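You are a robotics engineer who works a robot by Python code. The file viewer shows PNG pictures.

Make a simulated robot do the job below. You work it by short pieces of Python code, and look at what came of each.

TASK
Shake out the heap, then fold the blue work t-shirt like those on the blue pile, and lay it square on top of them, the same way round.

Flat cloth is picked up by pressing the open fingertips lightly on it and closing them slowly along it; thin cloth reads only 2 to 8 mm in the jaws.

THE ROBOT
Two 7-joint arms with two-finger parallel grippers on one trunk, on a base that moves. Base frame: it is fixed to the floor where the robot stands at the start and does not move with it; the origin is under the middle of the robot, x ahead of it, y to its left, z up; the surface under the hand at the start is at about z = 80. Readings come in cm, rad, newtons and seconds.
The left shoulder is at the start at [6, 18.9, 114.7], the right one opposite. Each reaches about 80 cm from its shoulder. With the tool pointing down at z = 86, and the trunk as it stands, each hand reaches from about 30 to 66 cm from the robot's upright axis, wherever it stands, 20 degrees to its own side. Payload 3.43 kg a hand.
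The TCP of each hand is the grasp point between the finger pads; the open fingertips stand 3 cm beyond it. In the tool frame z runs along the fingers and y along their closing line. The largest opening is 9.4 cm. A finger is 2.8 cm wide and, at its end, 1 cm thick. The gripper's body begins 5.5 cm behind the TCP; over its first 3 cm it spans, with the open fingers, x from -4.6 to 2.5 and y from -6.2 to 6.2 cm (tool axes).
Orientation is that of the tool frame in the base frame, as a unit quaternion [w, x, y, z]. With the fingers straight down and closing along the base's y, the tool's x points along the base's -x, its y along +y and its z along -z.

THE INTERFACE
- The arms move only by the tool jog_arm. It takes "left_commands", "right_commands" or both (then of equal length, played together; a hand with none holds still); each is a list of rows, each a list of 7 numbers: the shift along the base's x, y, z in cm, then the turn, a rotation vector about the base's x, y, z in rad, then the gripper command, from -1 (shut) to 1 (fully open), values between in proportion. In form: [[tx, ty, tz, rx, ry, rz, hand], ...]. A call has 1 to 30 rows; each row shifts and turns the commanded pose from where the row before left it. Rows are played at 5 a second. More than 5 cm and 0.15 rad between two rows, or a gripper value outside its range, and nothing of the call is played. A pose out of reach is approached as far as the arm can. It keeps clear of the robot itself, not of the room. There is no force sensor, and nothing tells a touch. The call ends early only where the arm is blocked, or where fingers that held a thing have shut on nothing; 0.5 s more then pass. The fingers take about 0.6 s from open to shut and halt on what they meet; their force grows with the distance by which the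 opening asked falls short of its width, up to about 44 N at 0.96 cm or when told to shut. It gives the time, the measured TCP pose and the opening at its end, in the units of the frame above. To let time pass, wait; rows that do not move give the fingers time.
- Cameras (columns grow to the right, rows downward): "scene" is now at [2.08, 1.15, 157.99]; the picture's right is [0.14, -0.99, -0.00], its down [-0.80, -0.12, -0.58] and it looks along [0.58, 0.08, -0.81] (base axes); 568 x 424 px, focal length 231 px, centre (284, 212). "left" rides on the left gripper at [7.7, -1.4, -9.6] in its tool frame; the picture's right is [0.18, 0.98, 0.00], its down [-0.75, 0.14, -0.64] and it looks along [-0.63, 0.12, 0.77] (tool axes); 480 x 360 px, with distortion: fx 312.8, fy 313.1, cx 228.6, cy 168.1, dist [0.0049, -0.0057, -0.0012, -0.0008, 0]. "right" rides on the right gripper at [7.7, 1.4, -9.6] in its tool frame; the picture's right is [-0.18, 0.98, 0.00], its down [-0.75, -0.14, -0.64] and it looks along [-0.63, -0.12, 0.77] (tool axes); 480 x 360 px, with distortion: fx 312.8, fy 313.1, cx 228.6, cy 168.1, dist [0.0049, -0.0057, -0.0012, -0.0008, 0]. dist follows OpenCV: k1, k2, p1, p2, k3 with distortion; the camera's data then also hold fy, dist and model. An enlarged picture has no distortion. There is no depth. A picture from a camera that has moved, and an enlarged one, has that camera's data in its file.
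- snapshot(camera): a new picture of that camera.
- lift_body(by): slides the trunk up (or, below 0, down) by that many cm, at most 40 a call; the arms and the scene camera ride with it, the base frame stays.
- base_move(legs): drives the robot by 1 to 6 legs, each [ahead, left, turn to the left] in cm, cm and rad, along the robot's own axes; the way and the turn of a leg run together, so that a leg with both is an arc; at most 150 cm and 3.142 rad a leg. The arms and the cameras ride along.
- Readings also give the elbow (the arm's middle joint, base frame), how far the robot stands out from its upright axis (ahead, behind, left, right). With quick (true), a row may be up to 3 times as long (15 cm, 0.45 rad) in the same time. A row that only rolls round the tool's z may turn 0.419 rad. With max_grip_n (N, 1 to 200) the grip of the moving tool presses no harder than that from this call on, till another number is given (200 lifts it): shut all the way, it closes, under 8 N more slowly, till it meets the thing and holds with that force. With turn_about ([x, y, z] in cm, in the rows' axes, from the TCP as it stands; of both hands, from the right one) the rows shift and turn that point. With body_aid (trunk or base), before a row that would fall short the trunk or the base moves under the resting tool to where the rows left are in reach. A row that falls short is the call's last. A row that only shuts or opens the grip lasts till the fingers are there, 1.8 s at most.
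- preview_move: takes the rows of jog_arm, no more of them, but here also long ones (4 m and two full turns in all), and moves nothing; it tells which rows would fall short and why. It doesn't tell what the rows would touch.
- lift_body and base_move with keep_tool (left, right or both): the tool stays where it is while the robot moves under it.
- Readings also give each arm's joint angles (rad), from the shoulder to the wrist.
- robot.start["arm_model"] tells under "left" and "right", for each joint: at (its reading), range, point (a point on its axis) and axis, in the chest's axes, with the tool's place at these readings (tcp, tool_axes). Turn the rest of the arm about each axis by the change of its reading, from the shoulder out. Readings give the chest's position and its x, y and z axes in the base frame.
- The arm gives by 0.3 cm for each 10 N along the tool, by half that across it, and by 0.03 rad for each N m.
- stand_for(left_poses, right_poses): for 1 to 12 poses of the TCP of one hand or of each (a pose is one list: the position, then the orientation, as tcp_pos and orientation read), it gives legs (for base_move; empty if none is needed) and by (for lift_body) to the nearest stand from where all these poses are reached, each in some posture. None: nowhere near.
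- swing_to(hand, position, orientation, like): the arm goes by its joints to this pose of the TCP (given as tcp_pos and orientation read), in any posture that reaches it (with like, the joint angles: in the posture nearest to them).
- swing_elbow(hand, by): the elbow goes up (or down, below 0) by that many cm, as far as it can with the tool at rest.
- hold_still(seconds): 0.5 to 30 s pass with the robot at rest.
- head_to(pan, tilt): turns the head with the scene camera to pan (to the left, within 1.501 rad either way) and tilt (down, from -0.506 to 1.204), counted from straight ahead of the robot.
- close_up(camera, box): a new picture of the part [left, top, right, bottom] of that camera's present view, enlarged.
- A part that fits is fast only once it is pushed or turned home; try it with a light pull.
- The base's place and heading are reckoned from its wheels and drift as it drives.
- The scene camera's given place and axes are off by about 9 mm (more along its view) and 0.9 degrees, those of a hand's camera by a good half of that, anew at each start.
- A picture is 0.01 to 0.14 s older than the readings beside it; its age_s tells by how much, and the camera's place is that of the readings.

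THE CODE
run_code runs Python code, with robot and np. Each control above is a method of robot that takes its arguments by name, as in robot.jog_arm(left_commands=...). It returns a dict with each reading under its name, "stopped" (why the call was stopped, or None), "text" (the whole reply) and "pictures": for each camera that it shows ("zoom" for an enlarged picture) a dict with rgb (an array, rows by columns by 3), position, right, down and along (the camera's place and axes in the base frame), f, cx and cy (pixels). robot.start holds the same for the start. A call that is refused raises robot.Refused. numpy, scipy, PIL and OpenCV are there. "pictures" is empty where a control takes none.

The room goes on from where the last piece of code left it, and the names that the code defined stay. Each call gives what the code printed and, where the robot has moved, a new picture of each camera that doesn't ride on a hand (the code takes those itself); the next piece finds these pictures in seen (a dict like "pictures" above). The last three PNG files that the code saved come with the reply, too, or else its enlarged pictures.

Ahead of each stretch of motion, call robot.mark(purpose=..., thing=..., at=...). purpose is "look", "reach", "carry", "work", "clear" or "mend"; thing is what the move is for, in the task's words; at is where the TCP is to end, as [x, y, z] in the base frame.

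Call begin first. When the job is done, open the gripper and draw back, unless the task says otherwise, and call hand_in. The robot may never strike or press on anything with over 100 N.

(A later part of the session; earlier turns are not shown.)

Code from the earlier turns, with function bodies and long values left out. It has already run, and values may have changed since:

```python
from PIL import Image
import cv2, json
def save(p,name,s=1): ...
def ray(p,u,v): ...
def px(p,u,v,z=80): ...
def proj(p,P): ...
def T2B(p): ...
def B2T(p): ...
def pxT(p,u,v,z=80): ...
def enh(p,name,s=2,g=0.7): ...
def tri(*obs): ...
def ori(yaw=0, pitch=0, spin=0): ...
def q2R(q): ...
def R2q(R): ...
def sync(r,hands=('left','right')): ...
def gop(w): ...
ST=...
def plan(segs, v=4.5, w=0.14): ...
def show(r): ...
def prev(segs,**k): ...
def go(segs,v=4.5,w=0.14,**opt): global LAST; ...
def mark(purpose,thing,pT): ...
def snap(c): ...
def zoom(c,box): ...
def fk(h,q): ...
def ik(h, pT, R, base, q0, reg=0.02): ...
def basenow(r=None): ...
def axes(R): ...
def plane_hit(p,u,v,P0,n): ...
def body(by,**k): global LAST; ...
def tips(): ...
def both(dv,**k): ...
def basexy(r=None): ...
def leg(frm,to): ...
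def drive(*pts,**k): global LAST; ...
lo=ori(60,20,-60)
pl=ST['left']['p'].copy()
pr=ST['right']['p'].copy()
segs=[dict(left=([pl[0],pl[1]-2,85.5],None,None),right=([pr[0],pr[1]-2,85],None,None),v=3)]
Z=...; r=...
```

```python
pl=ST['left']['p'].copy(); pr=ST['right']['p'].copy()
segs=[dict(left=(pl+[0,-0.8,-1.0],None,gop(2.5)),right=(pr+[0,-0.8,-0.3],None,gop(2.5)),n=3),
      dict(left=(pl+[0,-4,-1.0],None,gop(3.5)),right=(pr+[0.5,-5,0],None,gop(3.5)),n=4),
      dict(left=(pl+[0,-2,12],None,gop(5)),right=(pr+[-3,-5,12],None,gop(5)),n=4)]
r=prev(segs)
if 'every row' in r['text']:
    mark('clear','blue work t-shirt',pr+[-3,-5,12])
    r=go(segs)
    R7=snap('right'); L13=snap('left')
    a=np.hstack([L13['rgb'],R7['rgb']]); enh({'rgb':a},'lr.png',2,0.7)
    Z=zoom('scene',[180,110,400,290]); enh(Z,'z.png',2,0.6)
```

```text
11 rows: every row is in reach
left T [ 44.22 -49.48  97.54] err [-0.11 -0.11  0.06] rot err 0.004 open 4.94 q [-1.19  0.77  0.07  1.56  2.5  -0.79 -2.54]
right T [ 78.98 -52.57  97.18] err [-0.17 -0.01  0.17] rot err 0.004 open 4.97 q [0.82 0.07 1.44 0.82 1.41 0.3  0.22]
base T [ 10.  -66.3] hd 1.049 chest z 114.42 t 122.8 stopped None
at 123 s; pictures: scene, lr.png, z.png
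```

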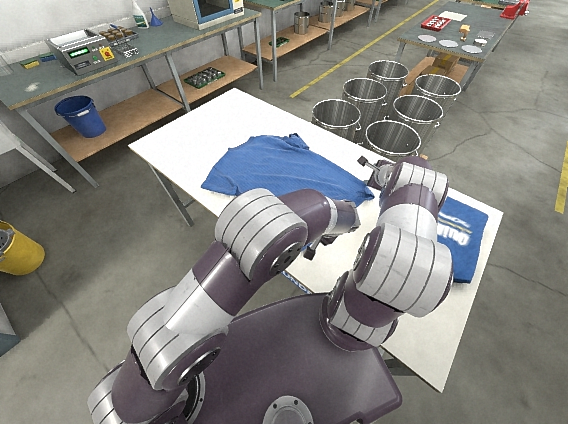

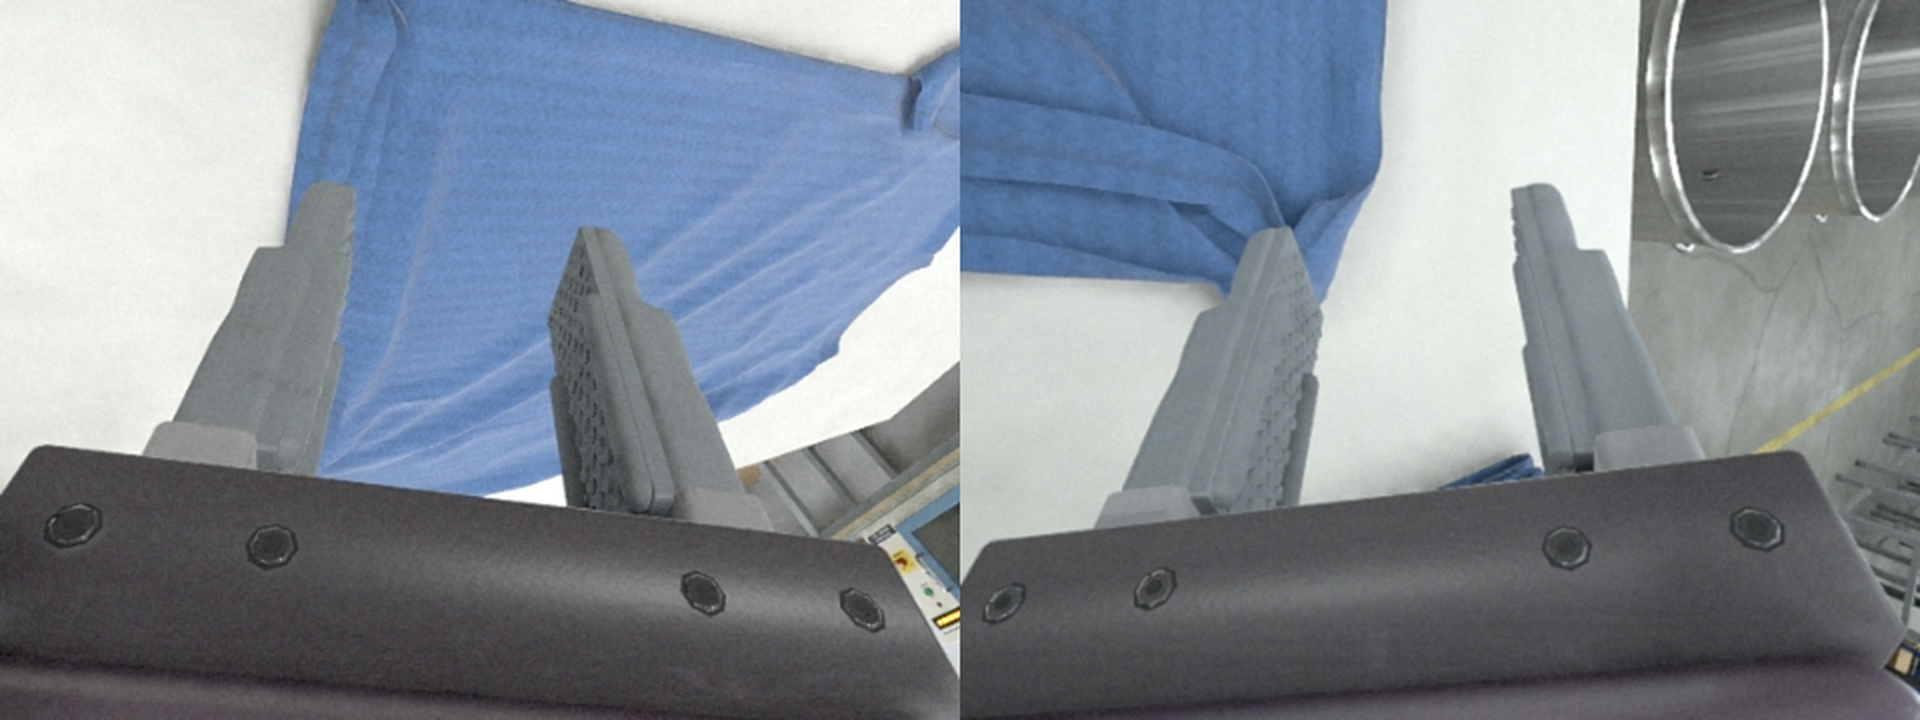

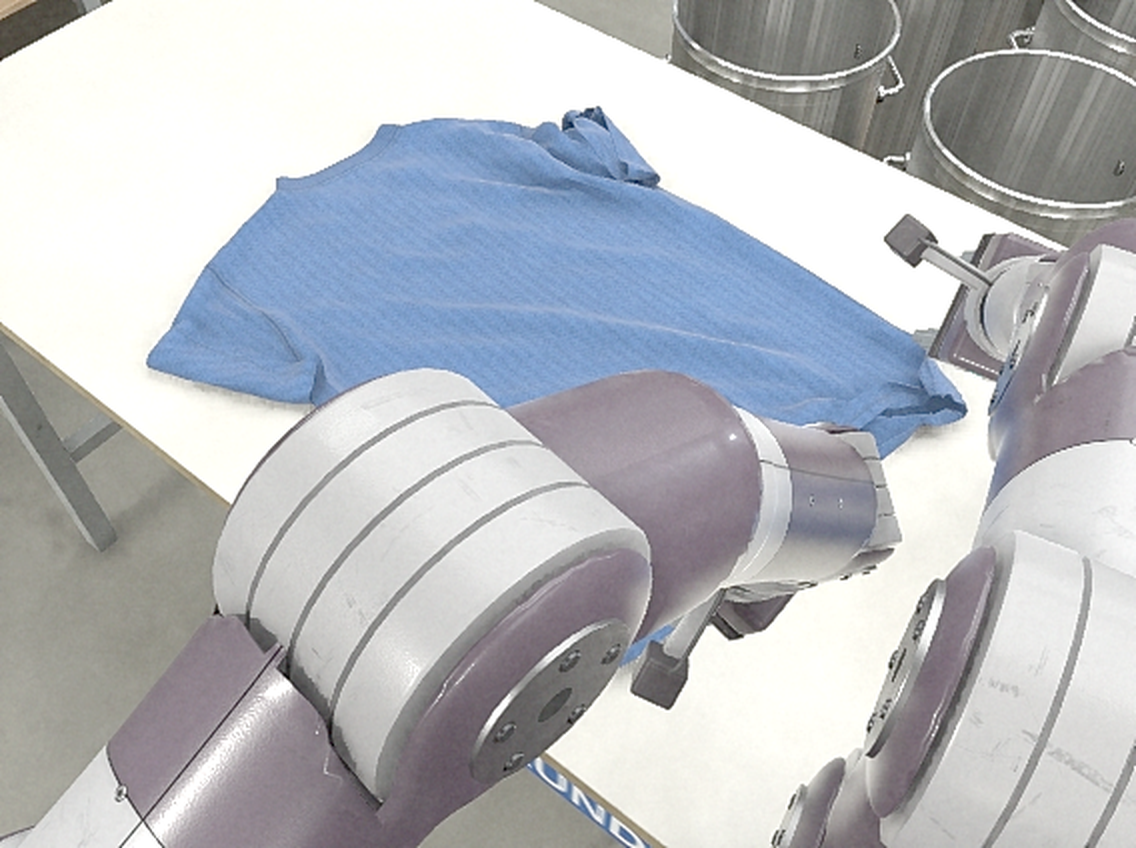

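```python
mark('reach','blue work t-shirt (far side, to fold)',[62,18,106])
r=drive((14,-20,0))
b=basenow()
qL,e=ik('left',[60,22,104],ori(15,10,-15),b,np.array([0.4,0.5,0.1,1.6,0,0.7,-0.4])); print(qL.round(2),e)
segs=[dict(right=([60,-62,104],ori(-15,10,15),gop(6)))]
r=prev(segs)
```

```text
left T [ 44.91 -41.28  97.55] err [0. 0. 0.] rot err 0.000 open 4.94 q [-1.19  0.77  0.07  1.56  2.5  -0.79 -2.54]
right T [ 59.3  -73.1   97.17] err [0. 0. 0.] rot err 0.000 open 4.97 q [0.83 0.07 1.44 0.82 1.4  0.31 0.22]
base T [ 13.1 -19.5] hd -0.006 chest z 114.4 t 125.7 stopped None
stands out [50.0, 25.0, 28.0, 57.0]
[ 0.53  0.51  0.13  1.64  0.07  0.7  -0.58] 1.1170882016253521e-05
17 rows: every row is in reach
at 126 s; pictures: scene
```

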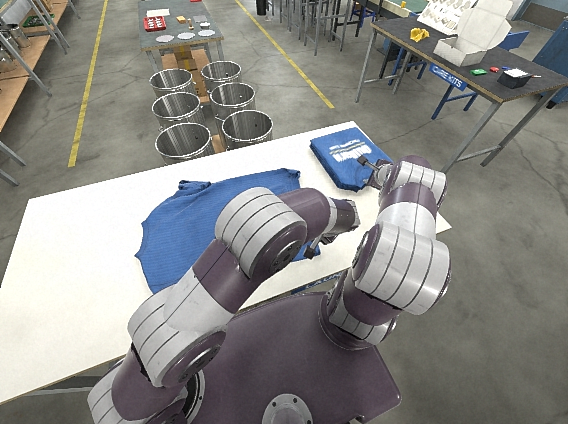

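```python
def swing(h,p,R,like):
    global LAST
    r=robot.swing_to(hand=h,position=[float(x) for x in T2B(p)],orientation=[float(x) for x in R2q(R)],like=[float(x) for x in like]); LAST=r
    sync(r,(h,)); show(r); return r
r=swing('left',[60,22,104],ori(15,10,-15),qL)
mark('reach','blue work t-shirt (far side, to fold)',[60,-62,104])
r=go(segs)
r=robot.head_to(pan=0,tilt=0.98)
S8=snap('scene')
ZO=zoom('scene',[150,120,420,322]); enh(ZO,'z.png',2,0.6)
```

```text
left T [ 60.03  21.99 104.  ] err [0. 0. 0.] rot err 0.000 open 4.94 q [ 0.54  0.61 -0.09  1.76  0.07  0.69 -0.58]
right T [ 59.16 -73.16  97.23] err [-0.14 -0.05  0.06] rot err 0.000 open 4.97 q [0.83 0.07 1.43 0.83 1.4  0.31 0.22]
base T [ 13.1 -19.5] hd -0.006 chest z 114.18 t 129.8 stopped None
left T [ 60.08  21.98 103.99] err [ 0.05 -0.02 -0.01] rot err 0.002 open 4.94 q [ 0.53  0.6  -0.06  1.74  0.07  0.69 -0.58]
right T [ 59.79 -62.16 103.95] err [-0.21 -0.16 -0.05] rot err 0.004 open 5.88 q [ 0.55  0.22  0.78  1.11  0.07  0.86 -0.59]
base T [ 13.1 -19.5] hd -0.006 chest z 114.26 t 134.4 stopped None
at 136 s; pictures: scene, z.png
```

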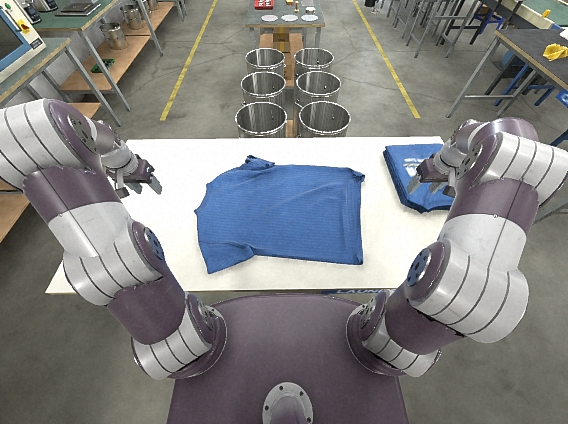

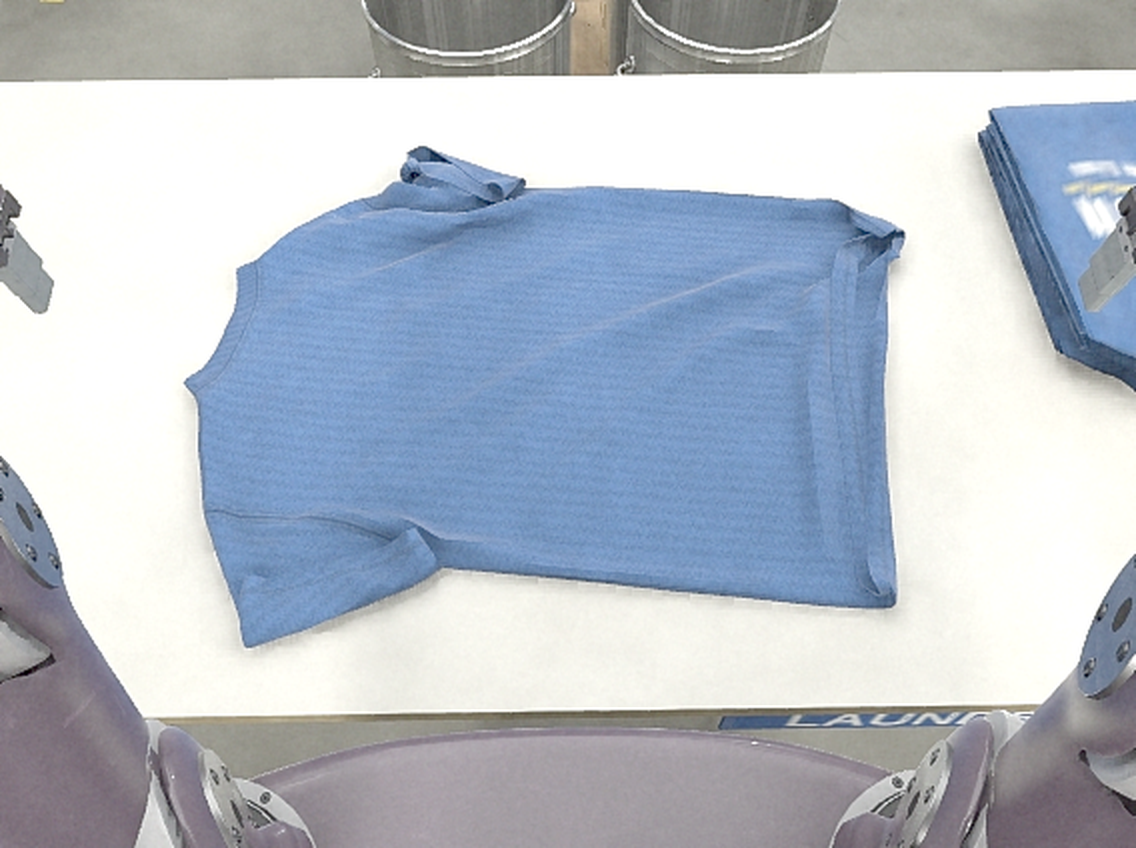

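```python
def topdown(p,a0,a1,l0,l1,z=80.4,s=12,name='t.png',g=0.6,pts=(),lines=(),step=5):
    A,L=np.meshgrid(np.arange(a1,a0,-1/s),np.arange(l1,l0,-1/s),indexing='ij')
    P=T2B(np.stack([A.ravel(),L.ravel(),np.full(A.size,z)],1))-np.array(p['position'])
    d=P@np.array(p['along']); U=p['cx']+p['f']*(P@np.array(p['right']))/d; V=p['cy']+p.get('fy',p['f'])*(P@np.array(p['down']))/d
    U[d<0]=-9
    im=cv2.remap(p['rgb'].astype(np.uint8),(U-0.5).reshape(A.shape).astype(np.float32),(V-0.5).reshape(A.shape).astype(np.float32),cv2.INTER_CUBIC)
    im=(np.clip((im/255.)**g*1.05,0,1)*255).astype(np.uint8).copy()
    f=lambda a,l:(int(round((l1-l)*s)),int(round((a1-a)*s)))
    for a in range(int(np.ceil(a0/step))*step,int(a1)+1,step):
        cv2.putText(im,str(a),(2,f(a,0)[1]+4),0,0.42,(200,0,0),1)
        for l in range(int(np.ceil(l0/step))*step,int(l1)+1,step):
            cv2.drawMarker(im,f(a,l),(255,60,0),cv2.MARKER_CROSS,5,1)
    for l in range(int(np.ceil(l0/step))*step,int(l1)+1,step): cv2.putText(im,str(l),(f(0,l)[0]-10,12),0,0.42,(200,0,0),1)
    for q in pts: cv2.circle(im,f(q[0],q[1]),4,(255,255,0),-1)
    for q0,q1 in lines: cv2.line(im,f(q0[0],q0[1]),f(q1[0],q1[1]),(255,255,0),1)
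    Image.fromarray(im).save(name); return im
ZO=zoom('scene',[180,140,380,290])
topdown(ZO,34,112,-62,24,s=13)
Zs=zoom('scene',[225,145,290,185]); enh(Zs,'z.png',2,0.55)
Zh=zoom('scene',[325,155,385,205]); enh(Zh,'z2.png',2,0.55)
```

```text
at 136 s; pictures: t.png, z.png, z2.png
```

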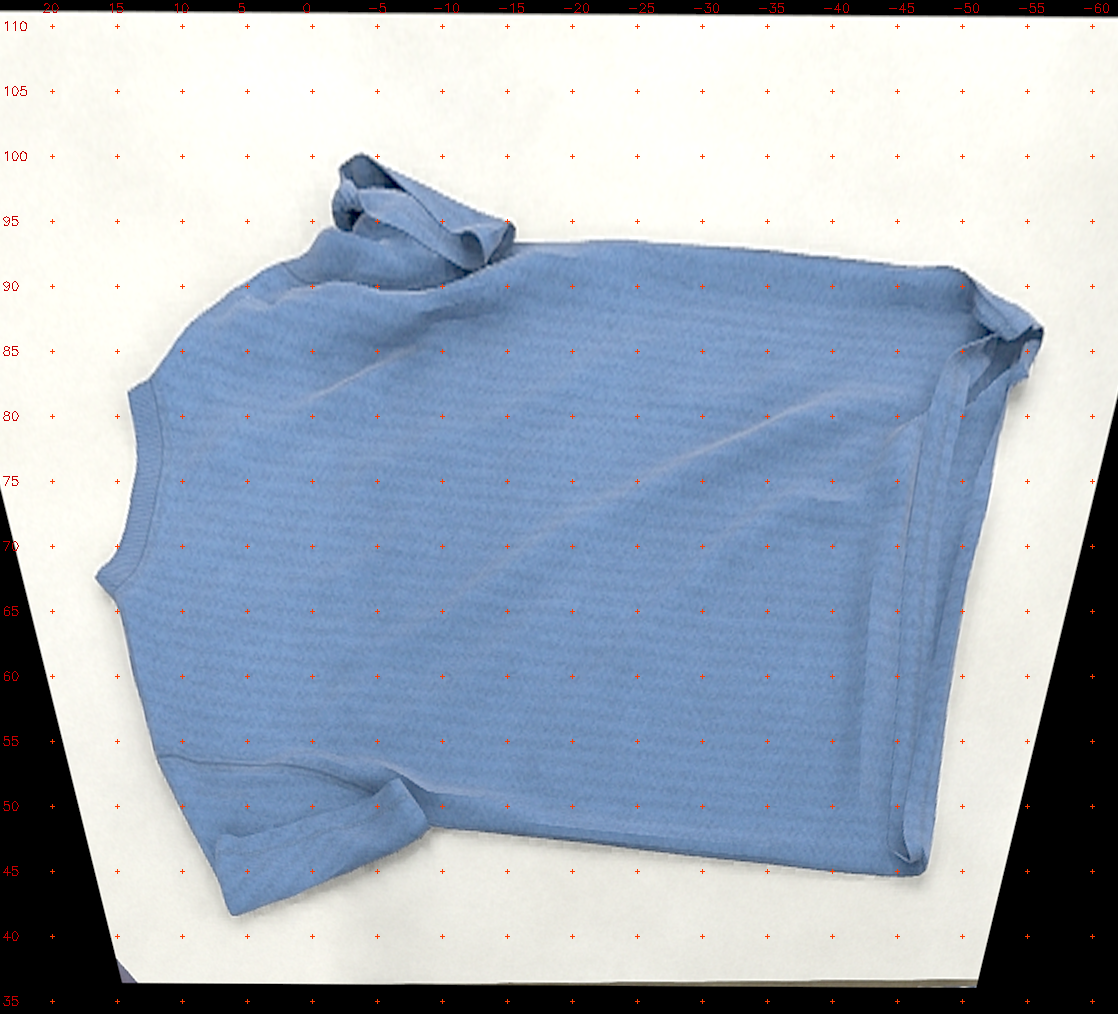

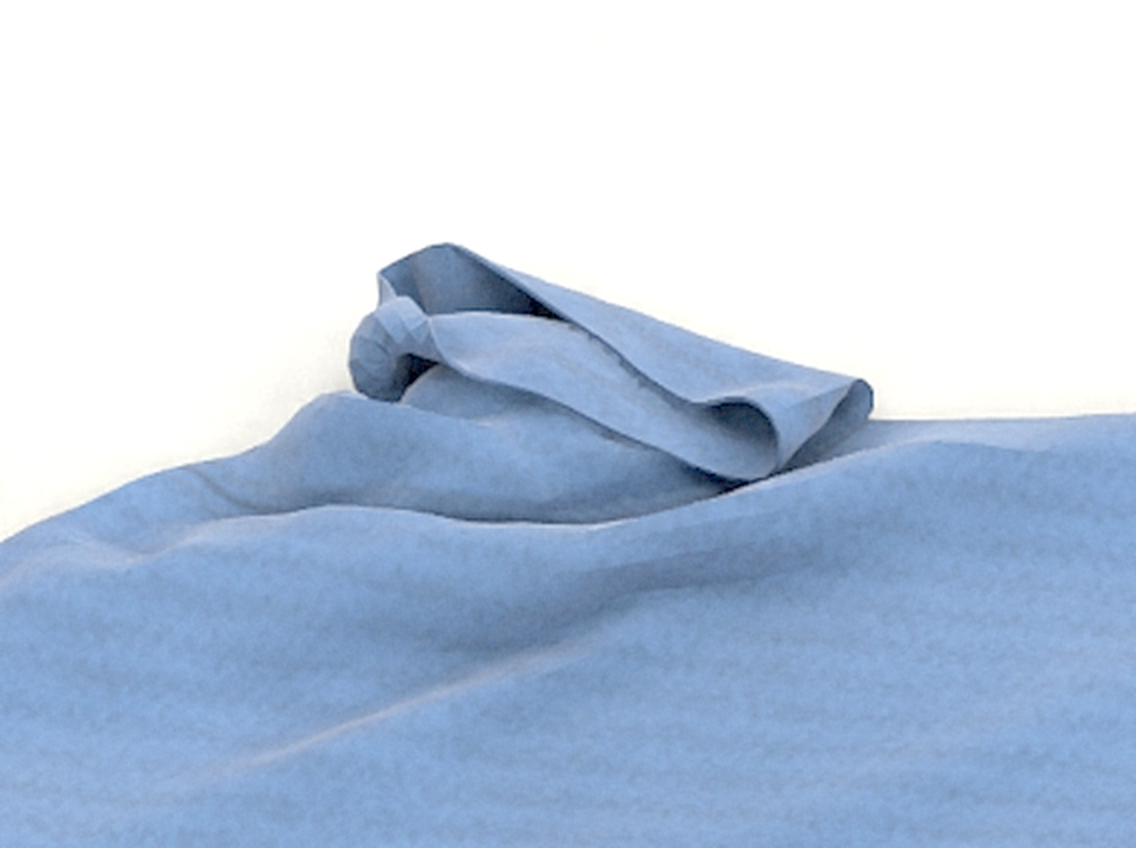

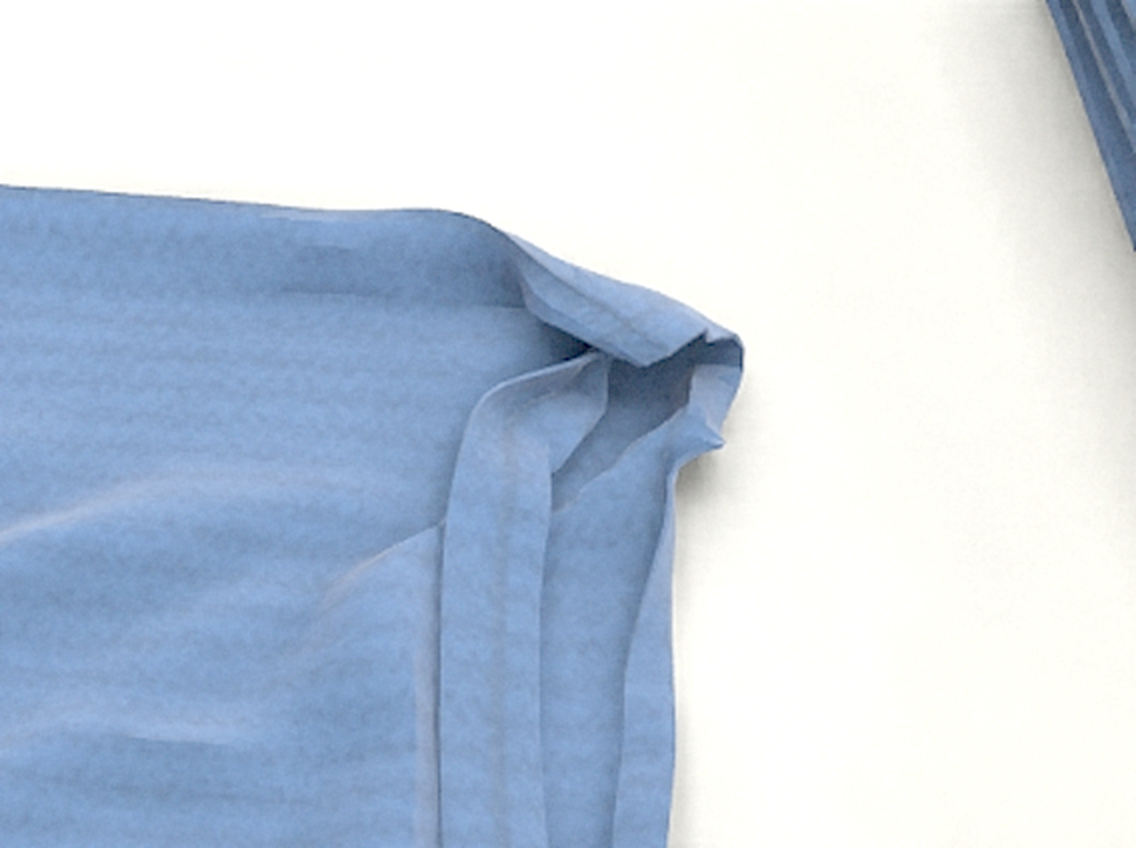

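```python
Zn=zoom('scene',[320,205,390,275]); enh(Zn,'z.png',2,0.55)
Zm=zoom('scene',[195,228,265,280]); enh(Zm,'z2.png',2,0.55)
R7=snap('right'); L13=snap('left')
a=np.hstack([L13['rgb'],R7['rgb']]); enh({'rgb':a},'lr.png',2,0.7)
```

```text
at 136 s; pictures: z.png, z2.png, lr.png
```

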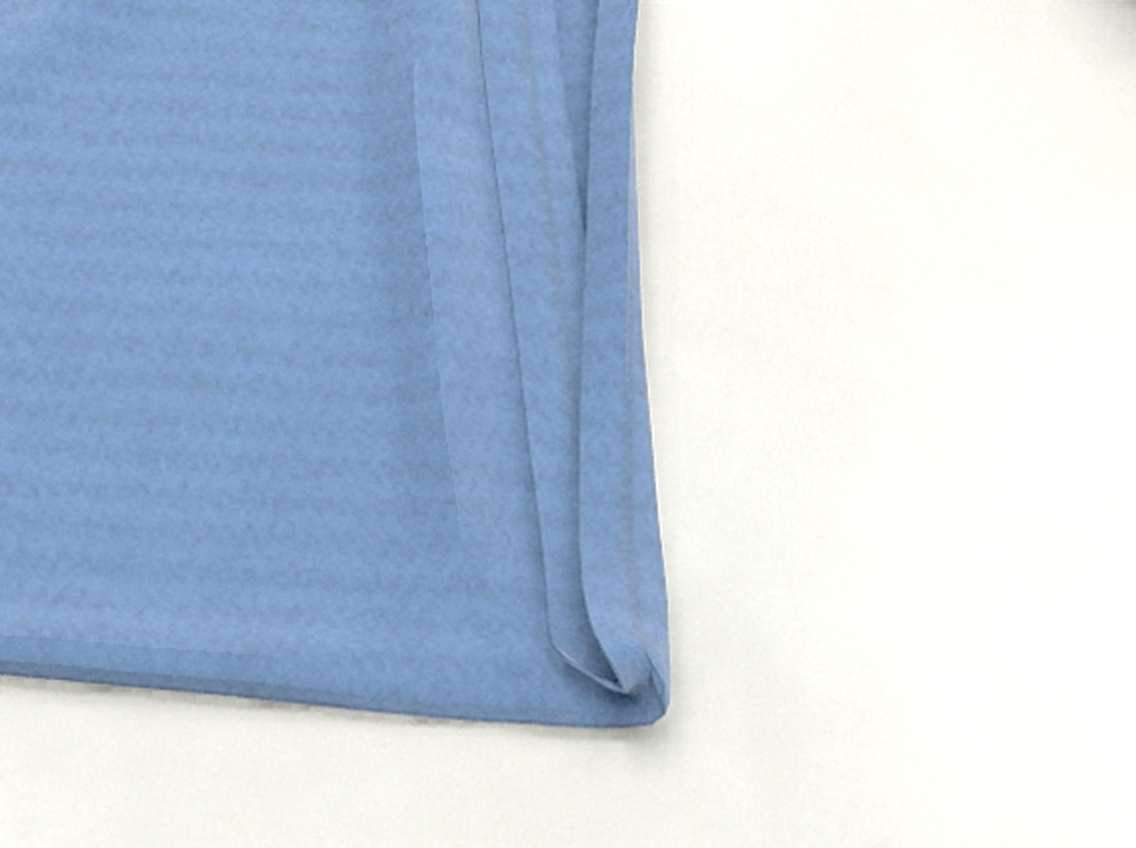

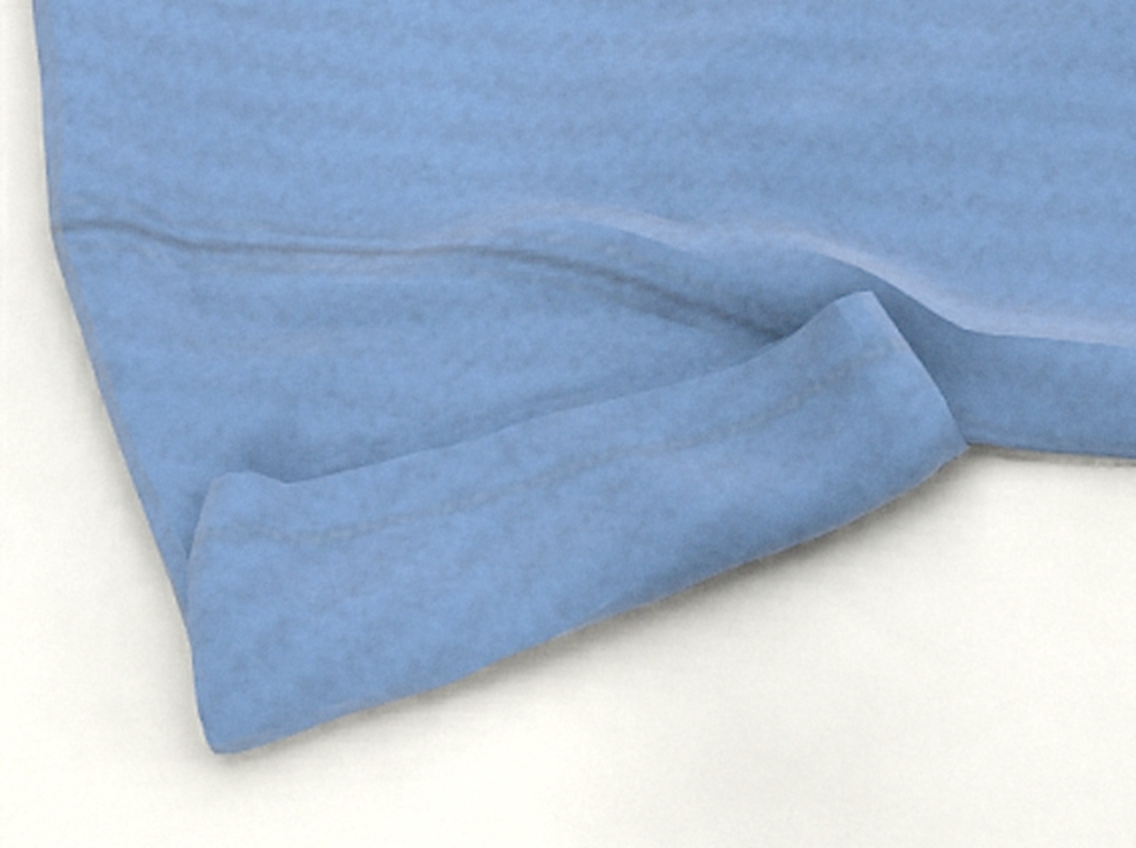

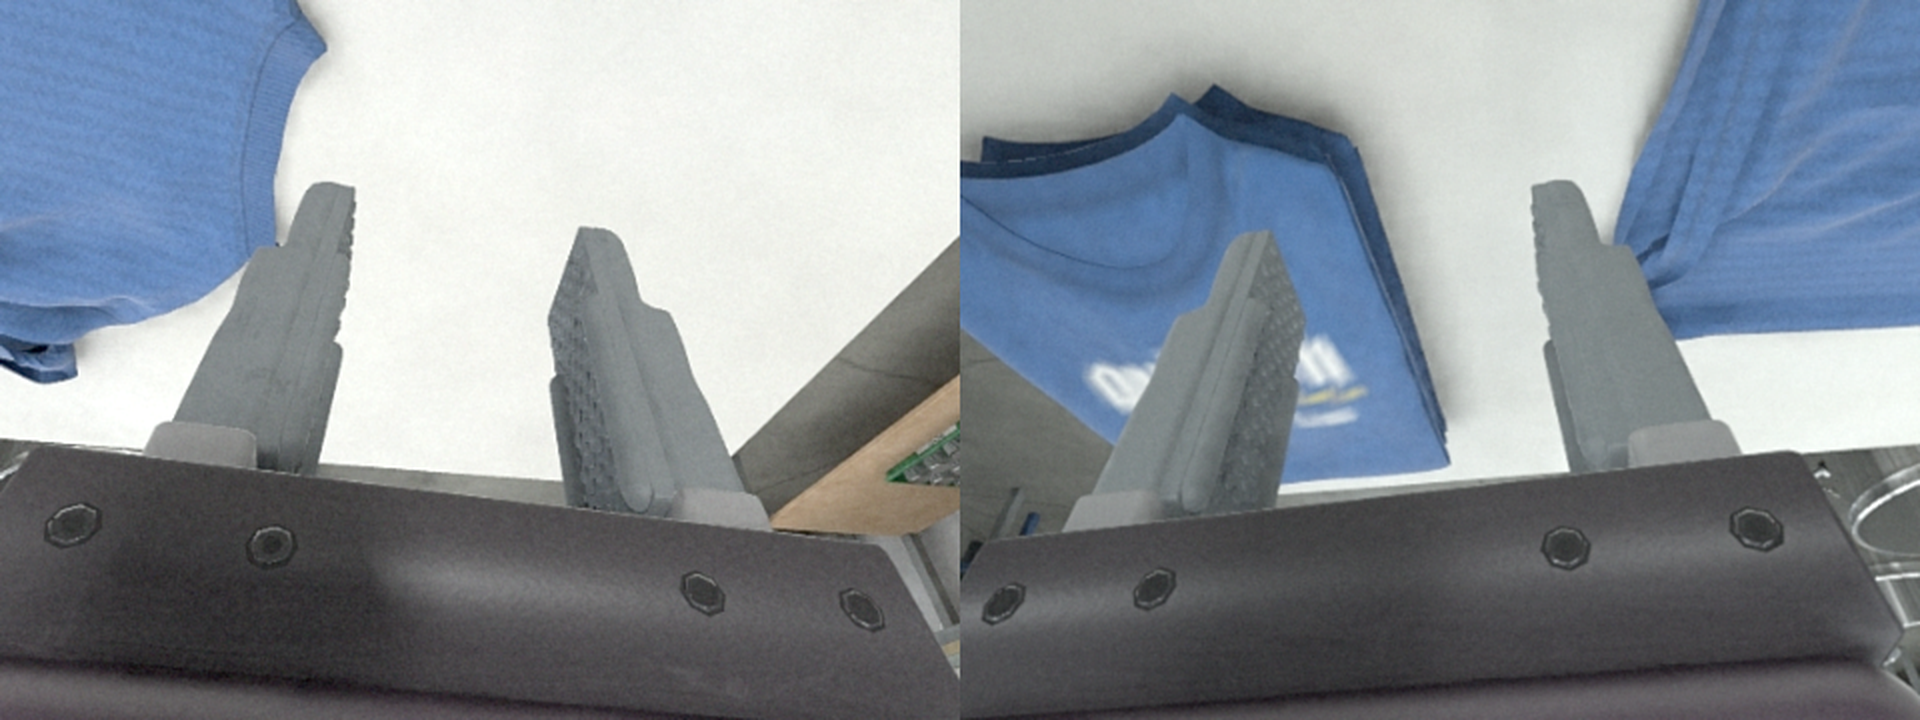

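```python
mark('reach','far sleeve and far hem corner of the blue work t-shirt',[84,-5,90])
r=drive((20,-23,0))
segs=[dict(left=([84,-4,91],ori(-3,52,-90),gop(4.5)),right=([77,-52,92],ori(-8,42,90),gop(4.5)))]
r=prev(segs)
if 'every row' in r['text']:
    r=go(segs)
    R8=snap('right'); L14=snap('left')
    enh(L14,'l.png',2,0.6); enh(R8,'r.png',2,0.6)
```

```text
left T [ 66.6   19.01 104.03] err [0. 0. 0.] rot err 0.000 open 4.94 q [ 0.54  0.6  -0.06  1.74  0.07  0.69 -0.58]
right T [ 67.07 -65.18 104.02] err [0. 0. 0.] rot err 0.000 open 5.88 q [ 0.55  0.22  0.78  1.11  0.07  0.86 -0.59]
base T [ 20.3 -22.9] hd 0.004 chest z 114.25 t 137.4 stopped None
stands out [50.0, 26.0, 46.0, 47.0]
13 rows: every row is in reach
left T [84.19 -4.16 90.96] err [ 0.19 -0.16 -0.04] rot err 0.004 open 4.66 q [ 0.01  0.39  1.52  0.43 -0.44 -0.12 -1.17]
right T [ 77.05 -52.17  92.  ] err [ 0.05 -0.17  0.  ] rot err 0.004 open 4.56 q [ 0.23  0.29  1.11  1.18 -0.31 -0.18 -1.33]
base T [ 20.3 -22.9] hd 0.004 chest z 113.94 t 141.1 stopped None
at 141 s; pictures: scene, l.png, r.png
```

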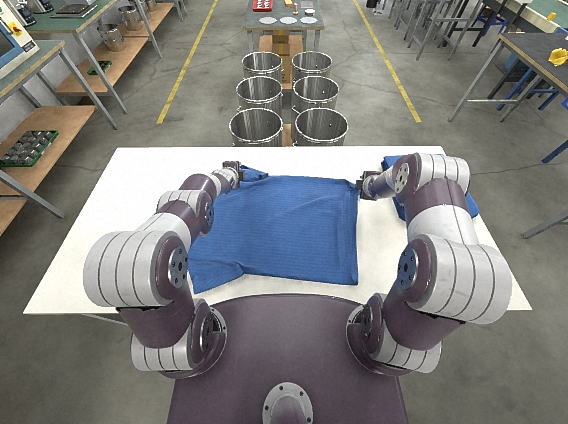

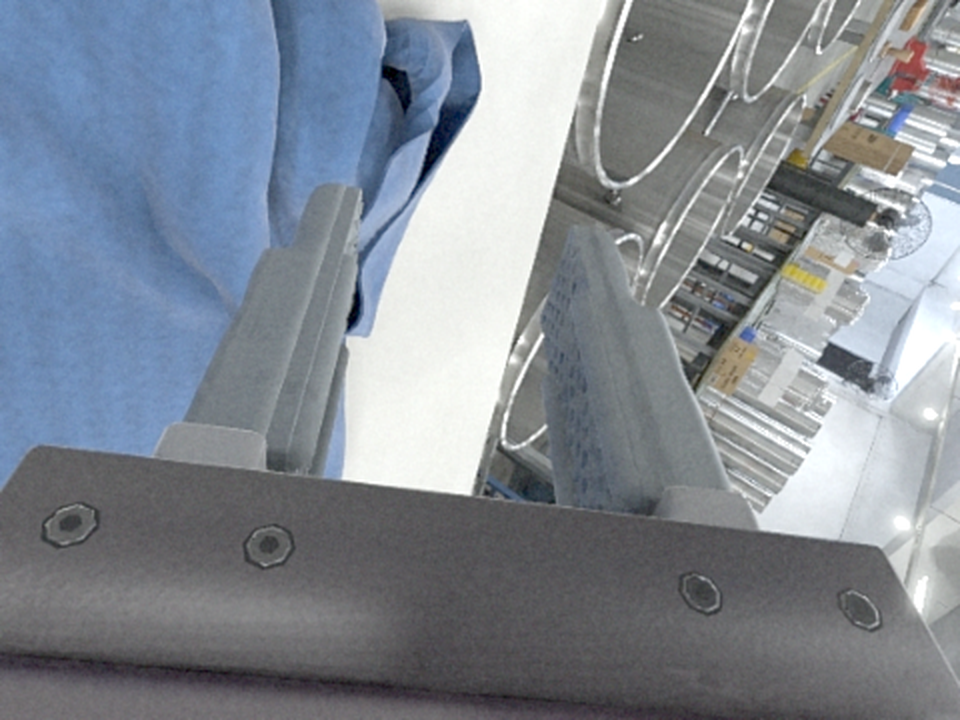

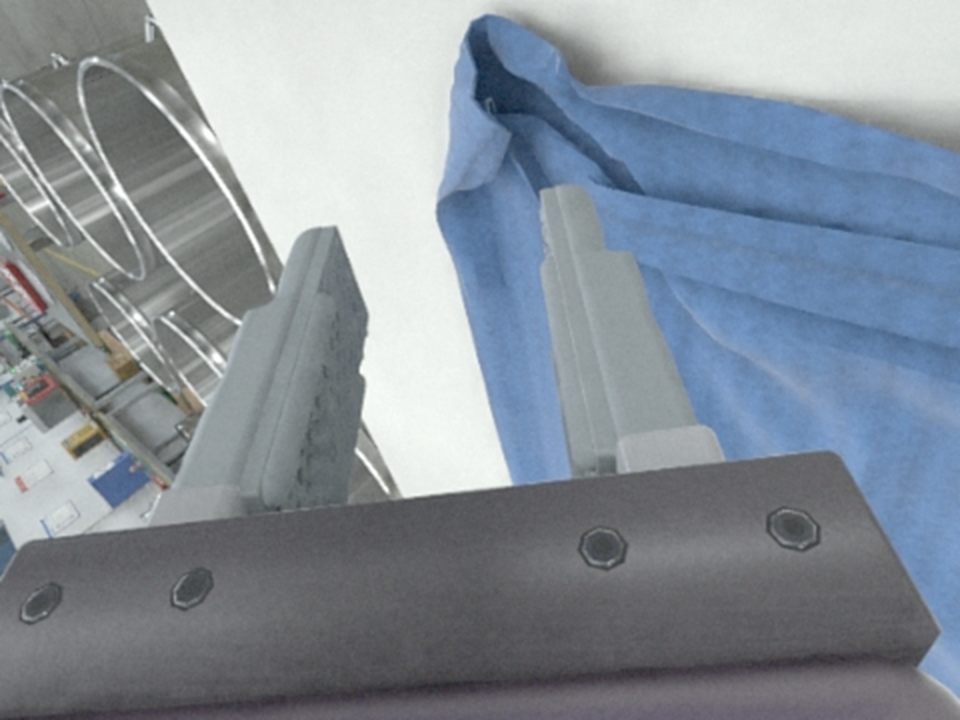

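```python
def enhr(p,name,k,s=2,g=0.6):
    enh({'rgb':np.ascontiguousarray(np.rot90(p['rgb'],k))},name,s,g)
ZR=zoom('right',[200,0,360,120]); enh(ZR,'r.png',2,0.55)
ZL=zoom('left',[120,0,280,120]); enh(ZL,'l.png',2,0.55)
ZR2=zoom('right',[215,0,305,68]); enh(ZR2,'r2.png',2,0.45)
```

```text
at 141 s; pictures: r.png, l.png, r2.png
```

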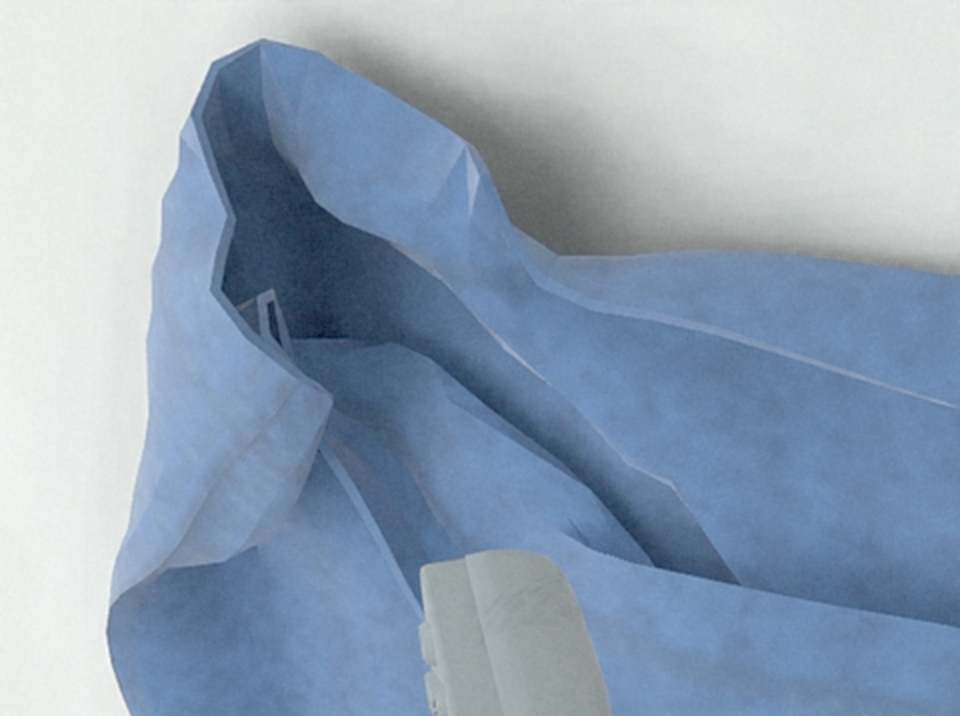

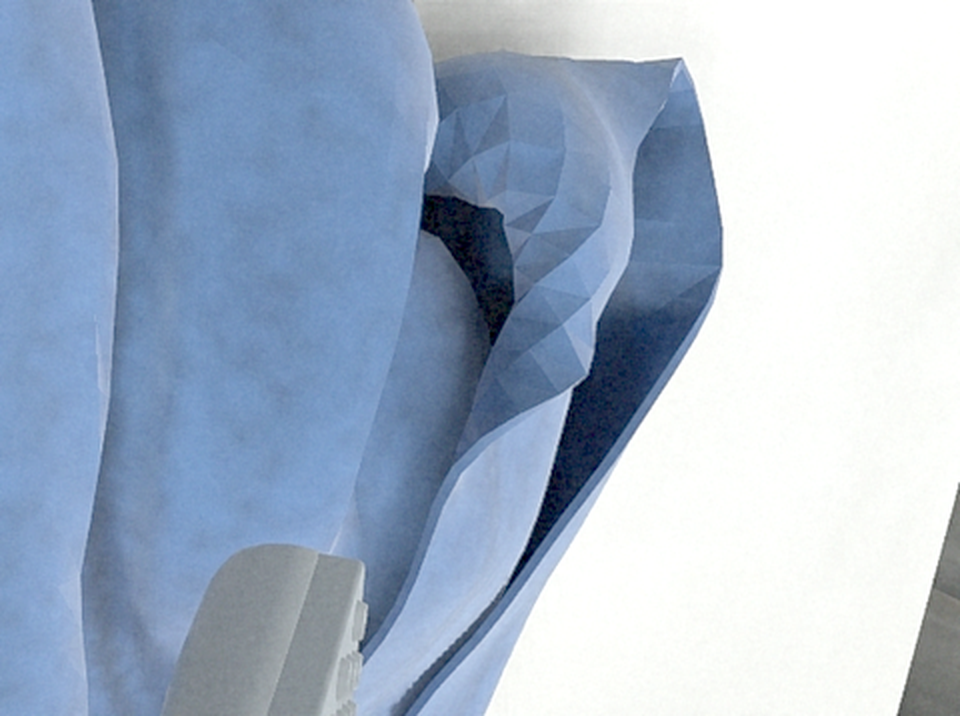

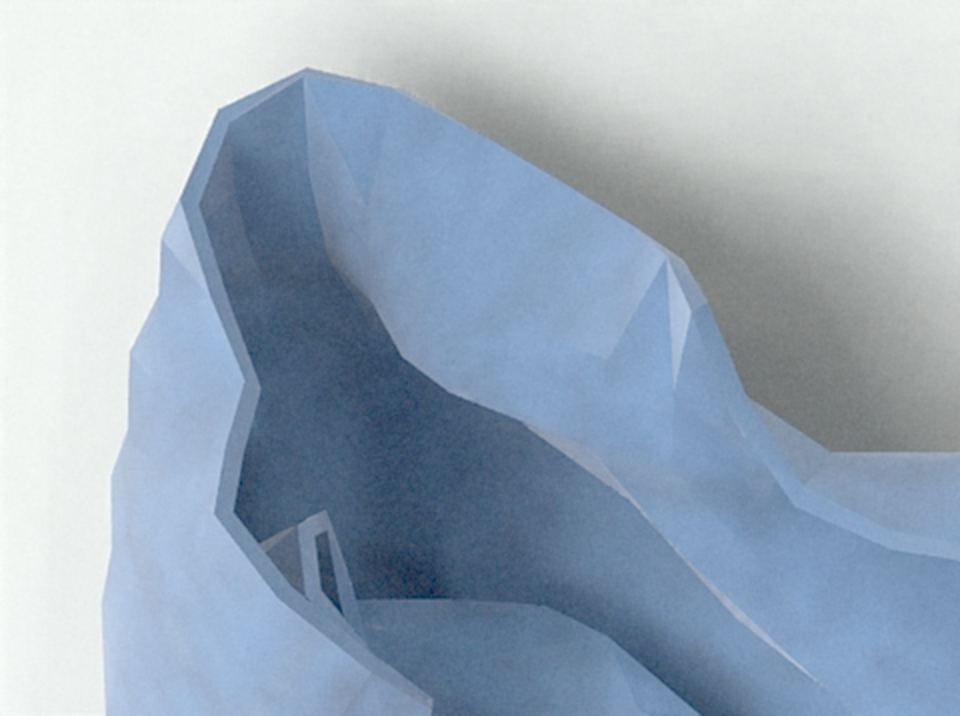

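```python
print('hem corner',tri((ZR,330/2,400/2),(Zh,645/2,365/2)))
print('hem loop far',tri((ZR,215/2,70/2),(Zh,740/2,338/2)))
print('hem kink',tri((ZR,220/2,288/2),(Zh,700/2,338/2)))
print('hem peak',tri((ZR,468/2,148/2),(Zh,722/2,443/2)))
print('side',tri((ZR,250/2,548/2),(Zh,527/2,305/2)),tri((ZR,110/2,610/2),(Zh,490/2,222/2)))
print('cuff top corner',tri((ZL,683/2,60/2),(Zs,380/2,272/2)))
print('cuff upper',tri((ZL,722/2,265/2),(Zs,450/2,245/2)))
print('cuff lower1',tri((ZL,585/2,378/2),(Zs,432/2,318/2)))
print('cuff lower2',tri((ZL,458/2,468/2),(Zs,440/2,360/2)))
print('cuff hole',tri((ZL,425/2,228/2),(Zs,402/2,400/2)))
print('cuff underarm',tri((L14,370/2,335/2),(Zs,862/2,380/2)))
show(LAST)
```

```text
hem corner (array([ 83. , -52.2,  83.3]), array([0.14, 0.14]))
hem loop far (array([ 85. , -55.4,  81.9]), array([0.28, 0.28]))
hem kink (array([ 83.7, -53.7,  83.7]), array([0.05, 0.05]))
hem peak (array([ 81.6, -54.3,  82. ]), array([0.14, 0.14]))
side (array([ 85.8, -49.9,  82.5]), array([0.17, 0.17])) (array([ 88.2, -49.2,  83.1]), array([0.16, 0.16]))
cuff top corner (array([96.4, -2.7, 82.2]), array([0.5, 0.5]))
cuff upper (array([96.2, -4.7, 83.4]), array([0.48, 0.48]))
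cuff lower1 (array([92. , -4.7, 84.7]), array([0.5, 0.5]))
cuff lower2 (array([90., -5., 85.]), array([0.66, 0.66]))
cuff hole (array([91.3, -3.6, 82.7]), array([0.36, 0.36]))
cuff underarm (array([ 92.2, -15.5,  82.4]), array([0.46, 0.46]))
left T [84.19 -4.16 90.96] err [ 0.19 -0.16 -0.04] rot err 0.004 open 4.66 q [ 0.01  0.39  1.52  0.43 -0.44 -0.12 -1.17]
right T [ 77.05 -52.17  92.  ] err [ 0.05 -0.17  0.  ] rot err 0.004 open 4.56 q [ 0.23  0.29  1.11  1.18 -0.31 -0.18 -1.33]
base T [ 20.3 -22.9] hd 0.004 chest z 113.94 t 141.1 stopped None
at 141 s; pictures: none, as the robot has not moved
```

```python
segs=[dict(left=([86.8,-6.0,88],ori(-3,52,-90),gop(4.5)),right=([79,-51.0,87],ori(-8,52,90),gop(4.0)),v=2)]
r=prev(segs)
if 'every row' in r['text']:
    mark('reach','far sleeve and far hem corner of the blue work t-shirt',[86.8,-6,88])
    r=go(segs)
    R9=snap('right'); L15=snap('left')
    enh(L15,'l.png',2,0.6); enh(R9,'r.png',2,0.6)
    ZL3=zoom('left',[140,0,340,150]); enh(ZL3,'l2.png',2,0.55)
```

```text
3 rows: every row is in reach
left T [86.9  -6.04 87.98] err [ 0.1  -0.04 -0.02] rot err 0.006 open 4.66 q [-0.03  0.65  1.44  0.19 -0.36 -0.05 -1.23]
right T [ 79.1  -51.17  86.98] err [ 0.1  -0.17 -0.02] rot err 0.004 open 4.18 q [ 0.2   0.46  1.25  0.97 -0.09 -0.45 -1.52]
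base T [ 20.3 -22.9] hd 0.004 chest z 113.94 t 142.9 stopped None
at 143 s; pictures: scene, l.png, r.png, l2.png
```

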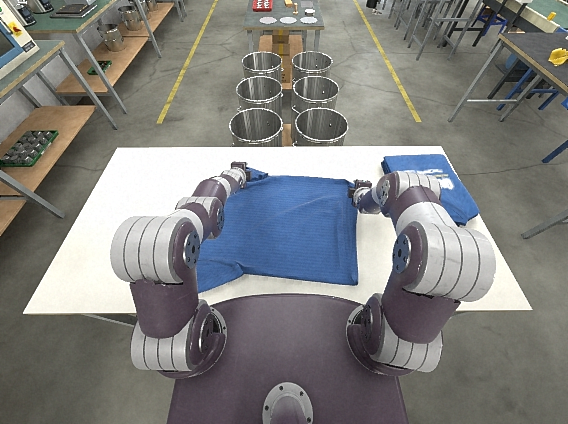

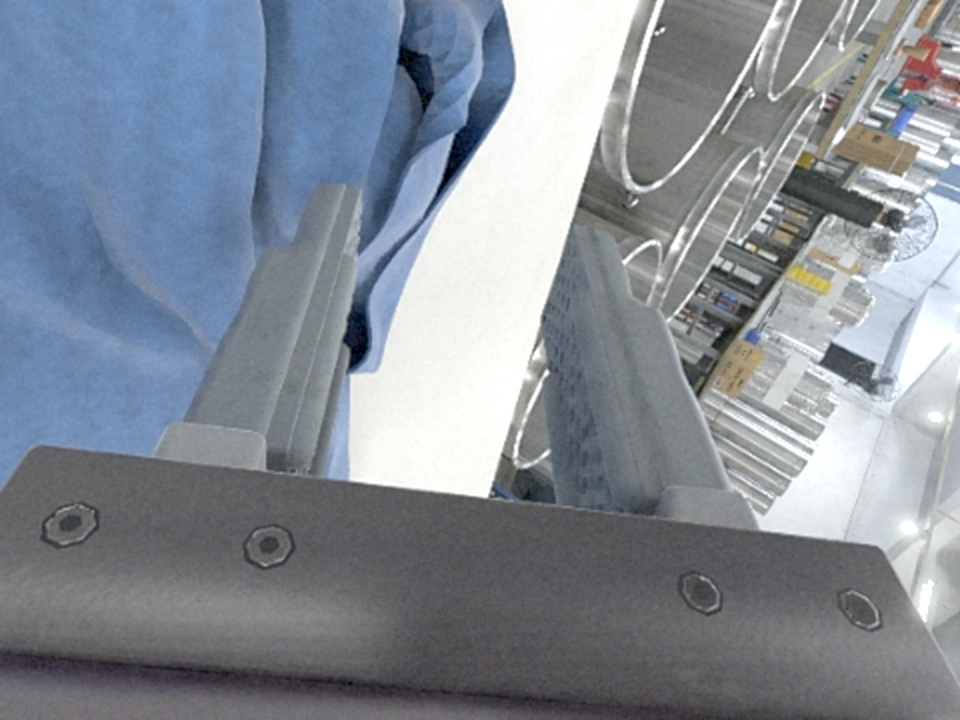

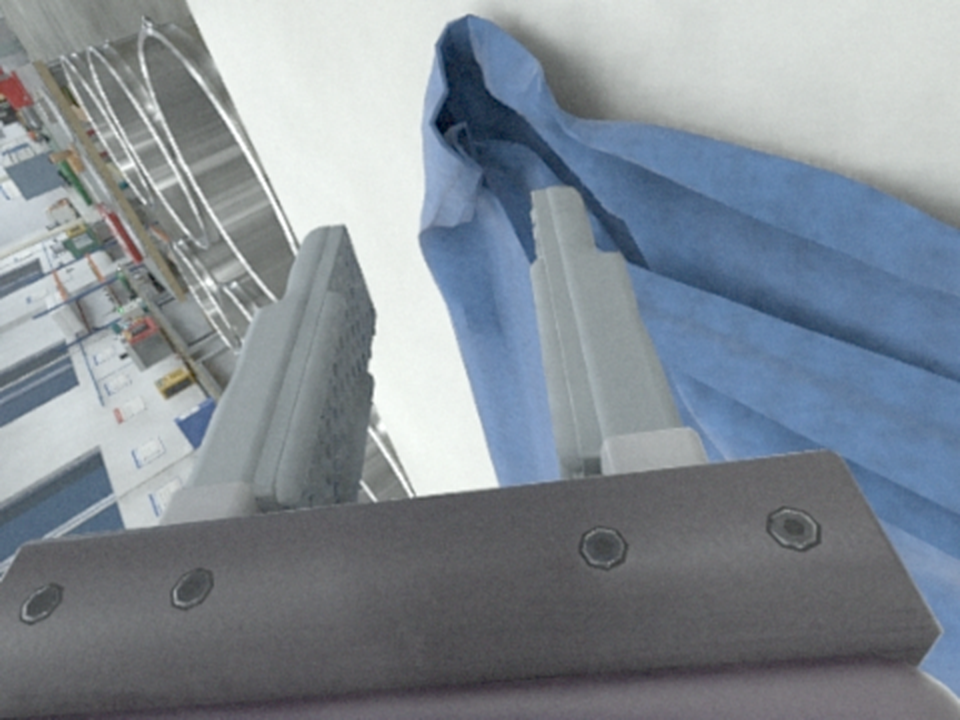

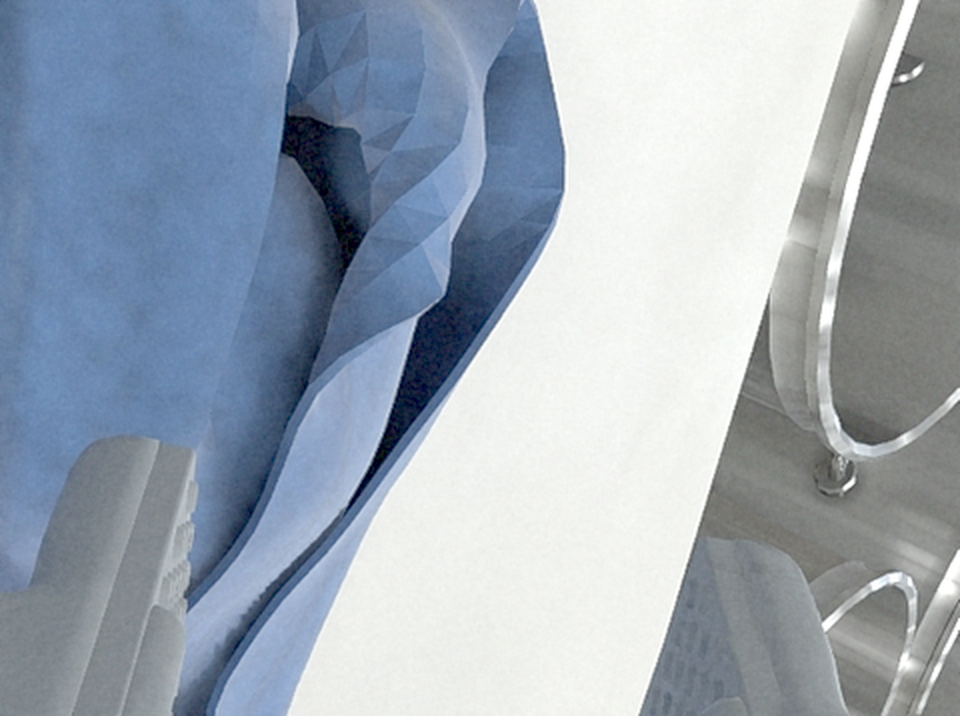

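```python
ZR3=zoom('right',[180,0,340,150]); enh(ZR3,'r.png',2,0.5)
for nm,p1,p2 in [('upper',(722,265),(565,188)),('lower1',(585,378),(445,292)),('lower2',(458,468),(310,388)),('hole',(425,228),(282,152)),('hole2',(500,210),(358,130))]:
    print(nm,tri((ZL,p1[0]/2,p1[1]/2),(ZL3,p2[0]/2,p2[1]/2)))
print('underarm',tri((L14,370/2,335/2),(L15,378/2,371/2)))
print('hem loop',tri((R8,487/2,15/2),(R9,470/2,15/2)),'side',tri((R8,437/2,207/2),(R9,419/2,237/2)),'corner',tri((ZR,330/2,400/2),(R9,482/2,172/2)))
# what the scene zoom gives for the cuff edges at assumed heights
for nm,uv in [('low2',(440,360)),('low mid',(560,405)),('low mid2',(640,445)),('up mid',(600,335)),('up mid2',(690,403)),('ridge',(500,430))]:
    print(nm,[pxT(Zs,uv[0]/2,uv[1]/2,z).round(1)[:2] for z in (82,83,84)])
```

```text
upper (array([96.4, -5. , 82.7]), array([0.05, 0.05]))
lower1 (array([92. , -4.9, 84. ]), array([0.07, 0.07]))
lower2 (array([94. , -8. , 80.7]), array([0.02, 0.02]))
hole (array([92.2, -4.2, 81.4]), array([0.02, 0.02]))
hole2 (array([92.2, -3.7, 82.5]), array([0.04, 0.04]))
underarm (array([ 92.1, -15.8,  81.8]), array([0.04, 0.04]))
hem loop (array([ 84.9, -55.4,  80.8]), array([0.02, 0.02])) side (array([ 88.7, -48.8,  82.6]), array([0., 0.])) corner (array([ 83.3, -52. ,  82.8]), array([0.04, 0.04]))
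low2 [array([94.1, -4.3]), array([93. , -4.5]), array([92. , -4.7])]
low mid [array([92.4, -7.5]), array([91.4, -7.7]), array([90.3, -7.8])]
low mid2 [array([90.9, -9.7]), array([89.9, -9.8]), array([88.9, -9.9])]
up mid [array([95. , -8.4]), array([93.9, -8.6]), array([92.8, -8.7])]
up mid2 [array([ 92.4, -10.9]), array([ 91.4, -11. ]), array([ 90.4, -11.1])]
ridge [array([91.5, -6. ]), array([90.5, -6.2]), array([89.5, -6.4])]
at 143 s; pictures: r.png
```

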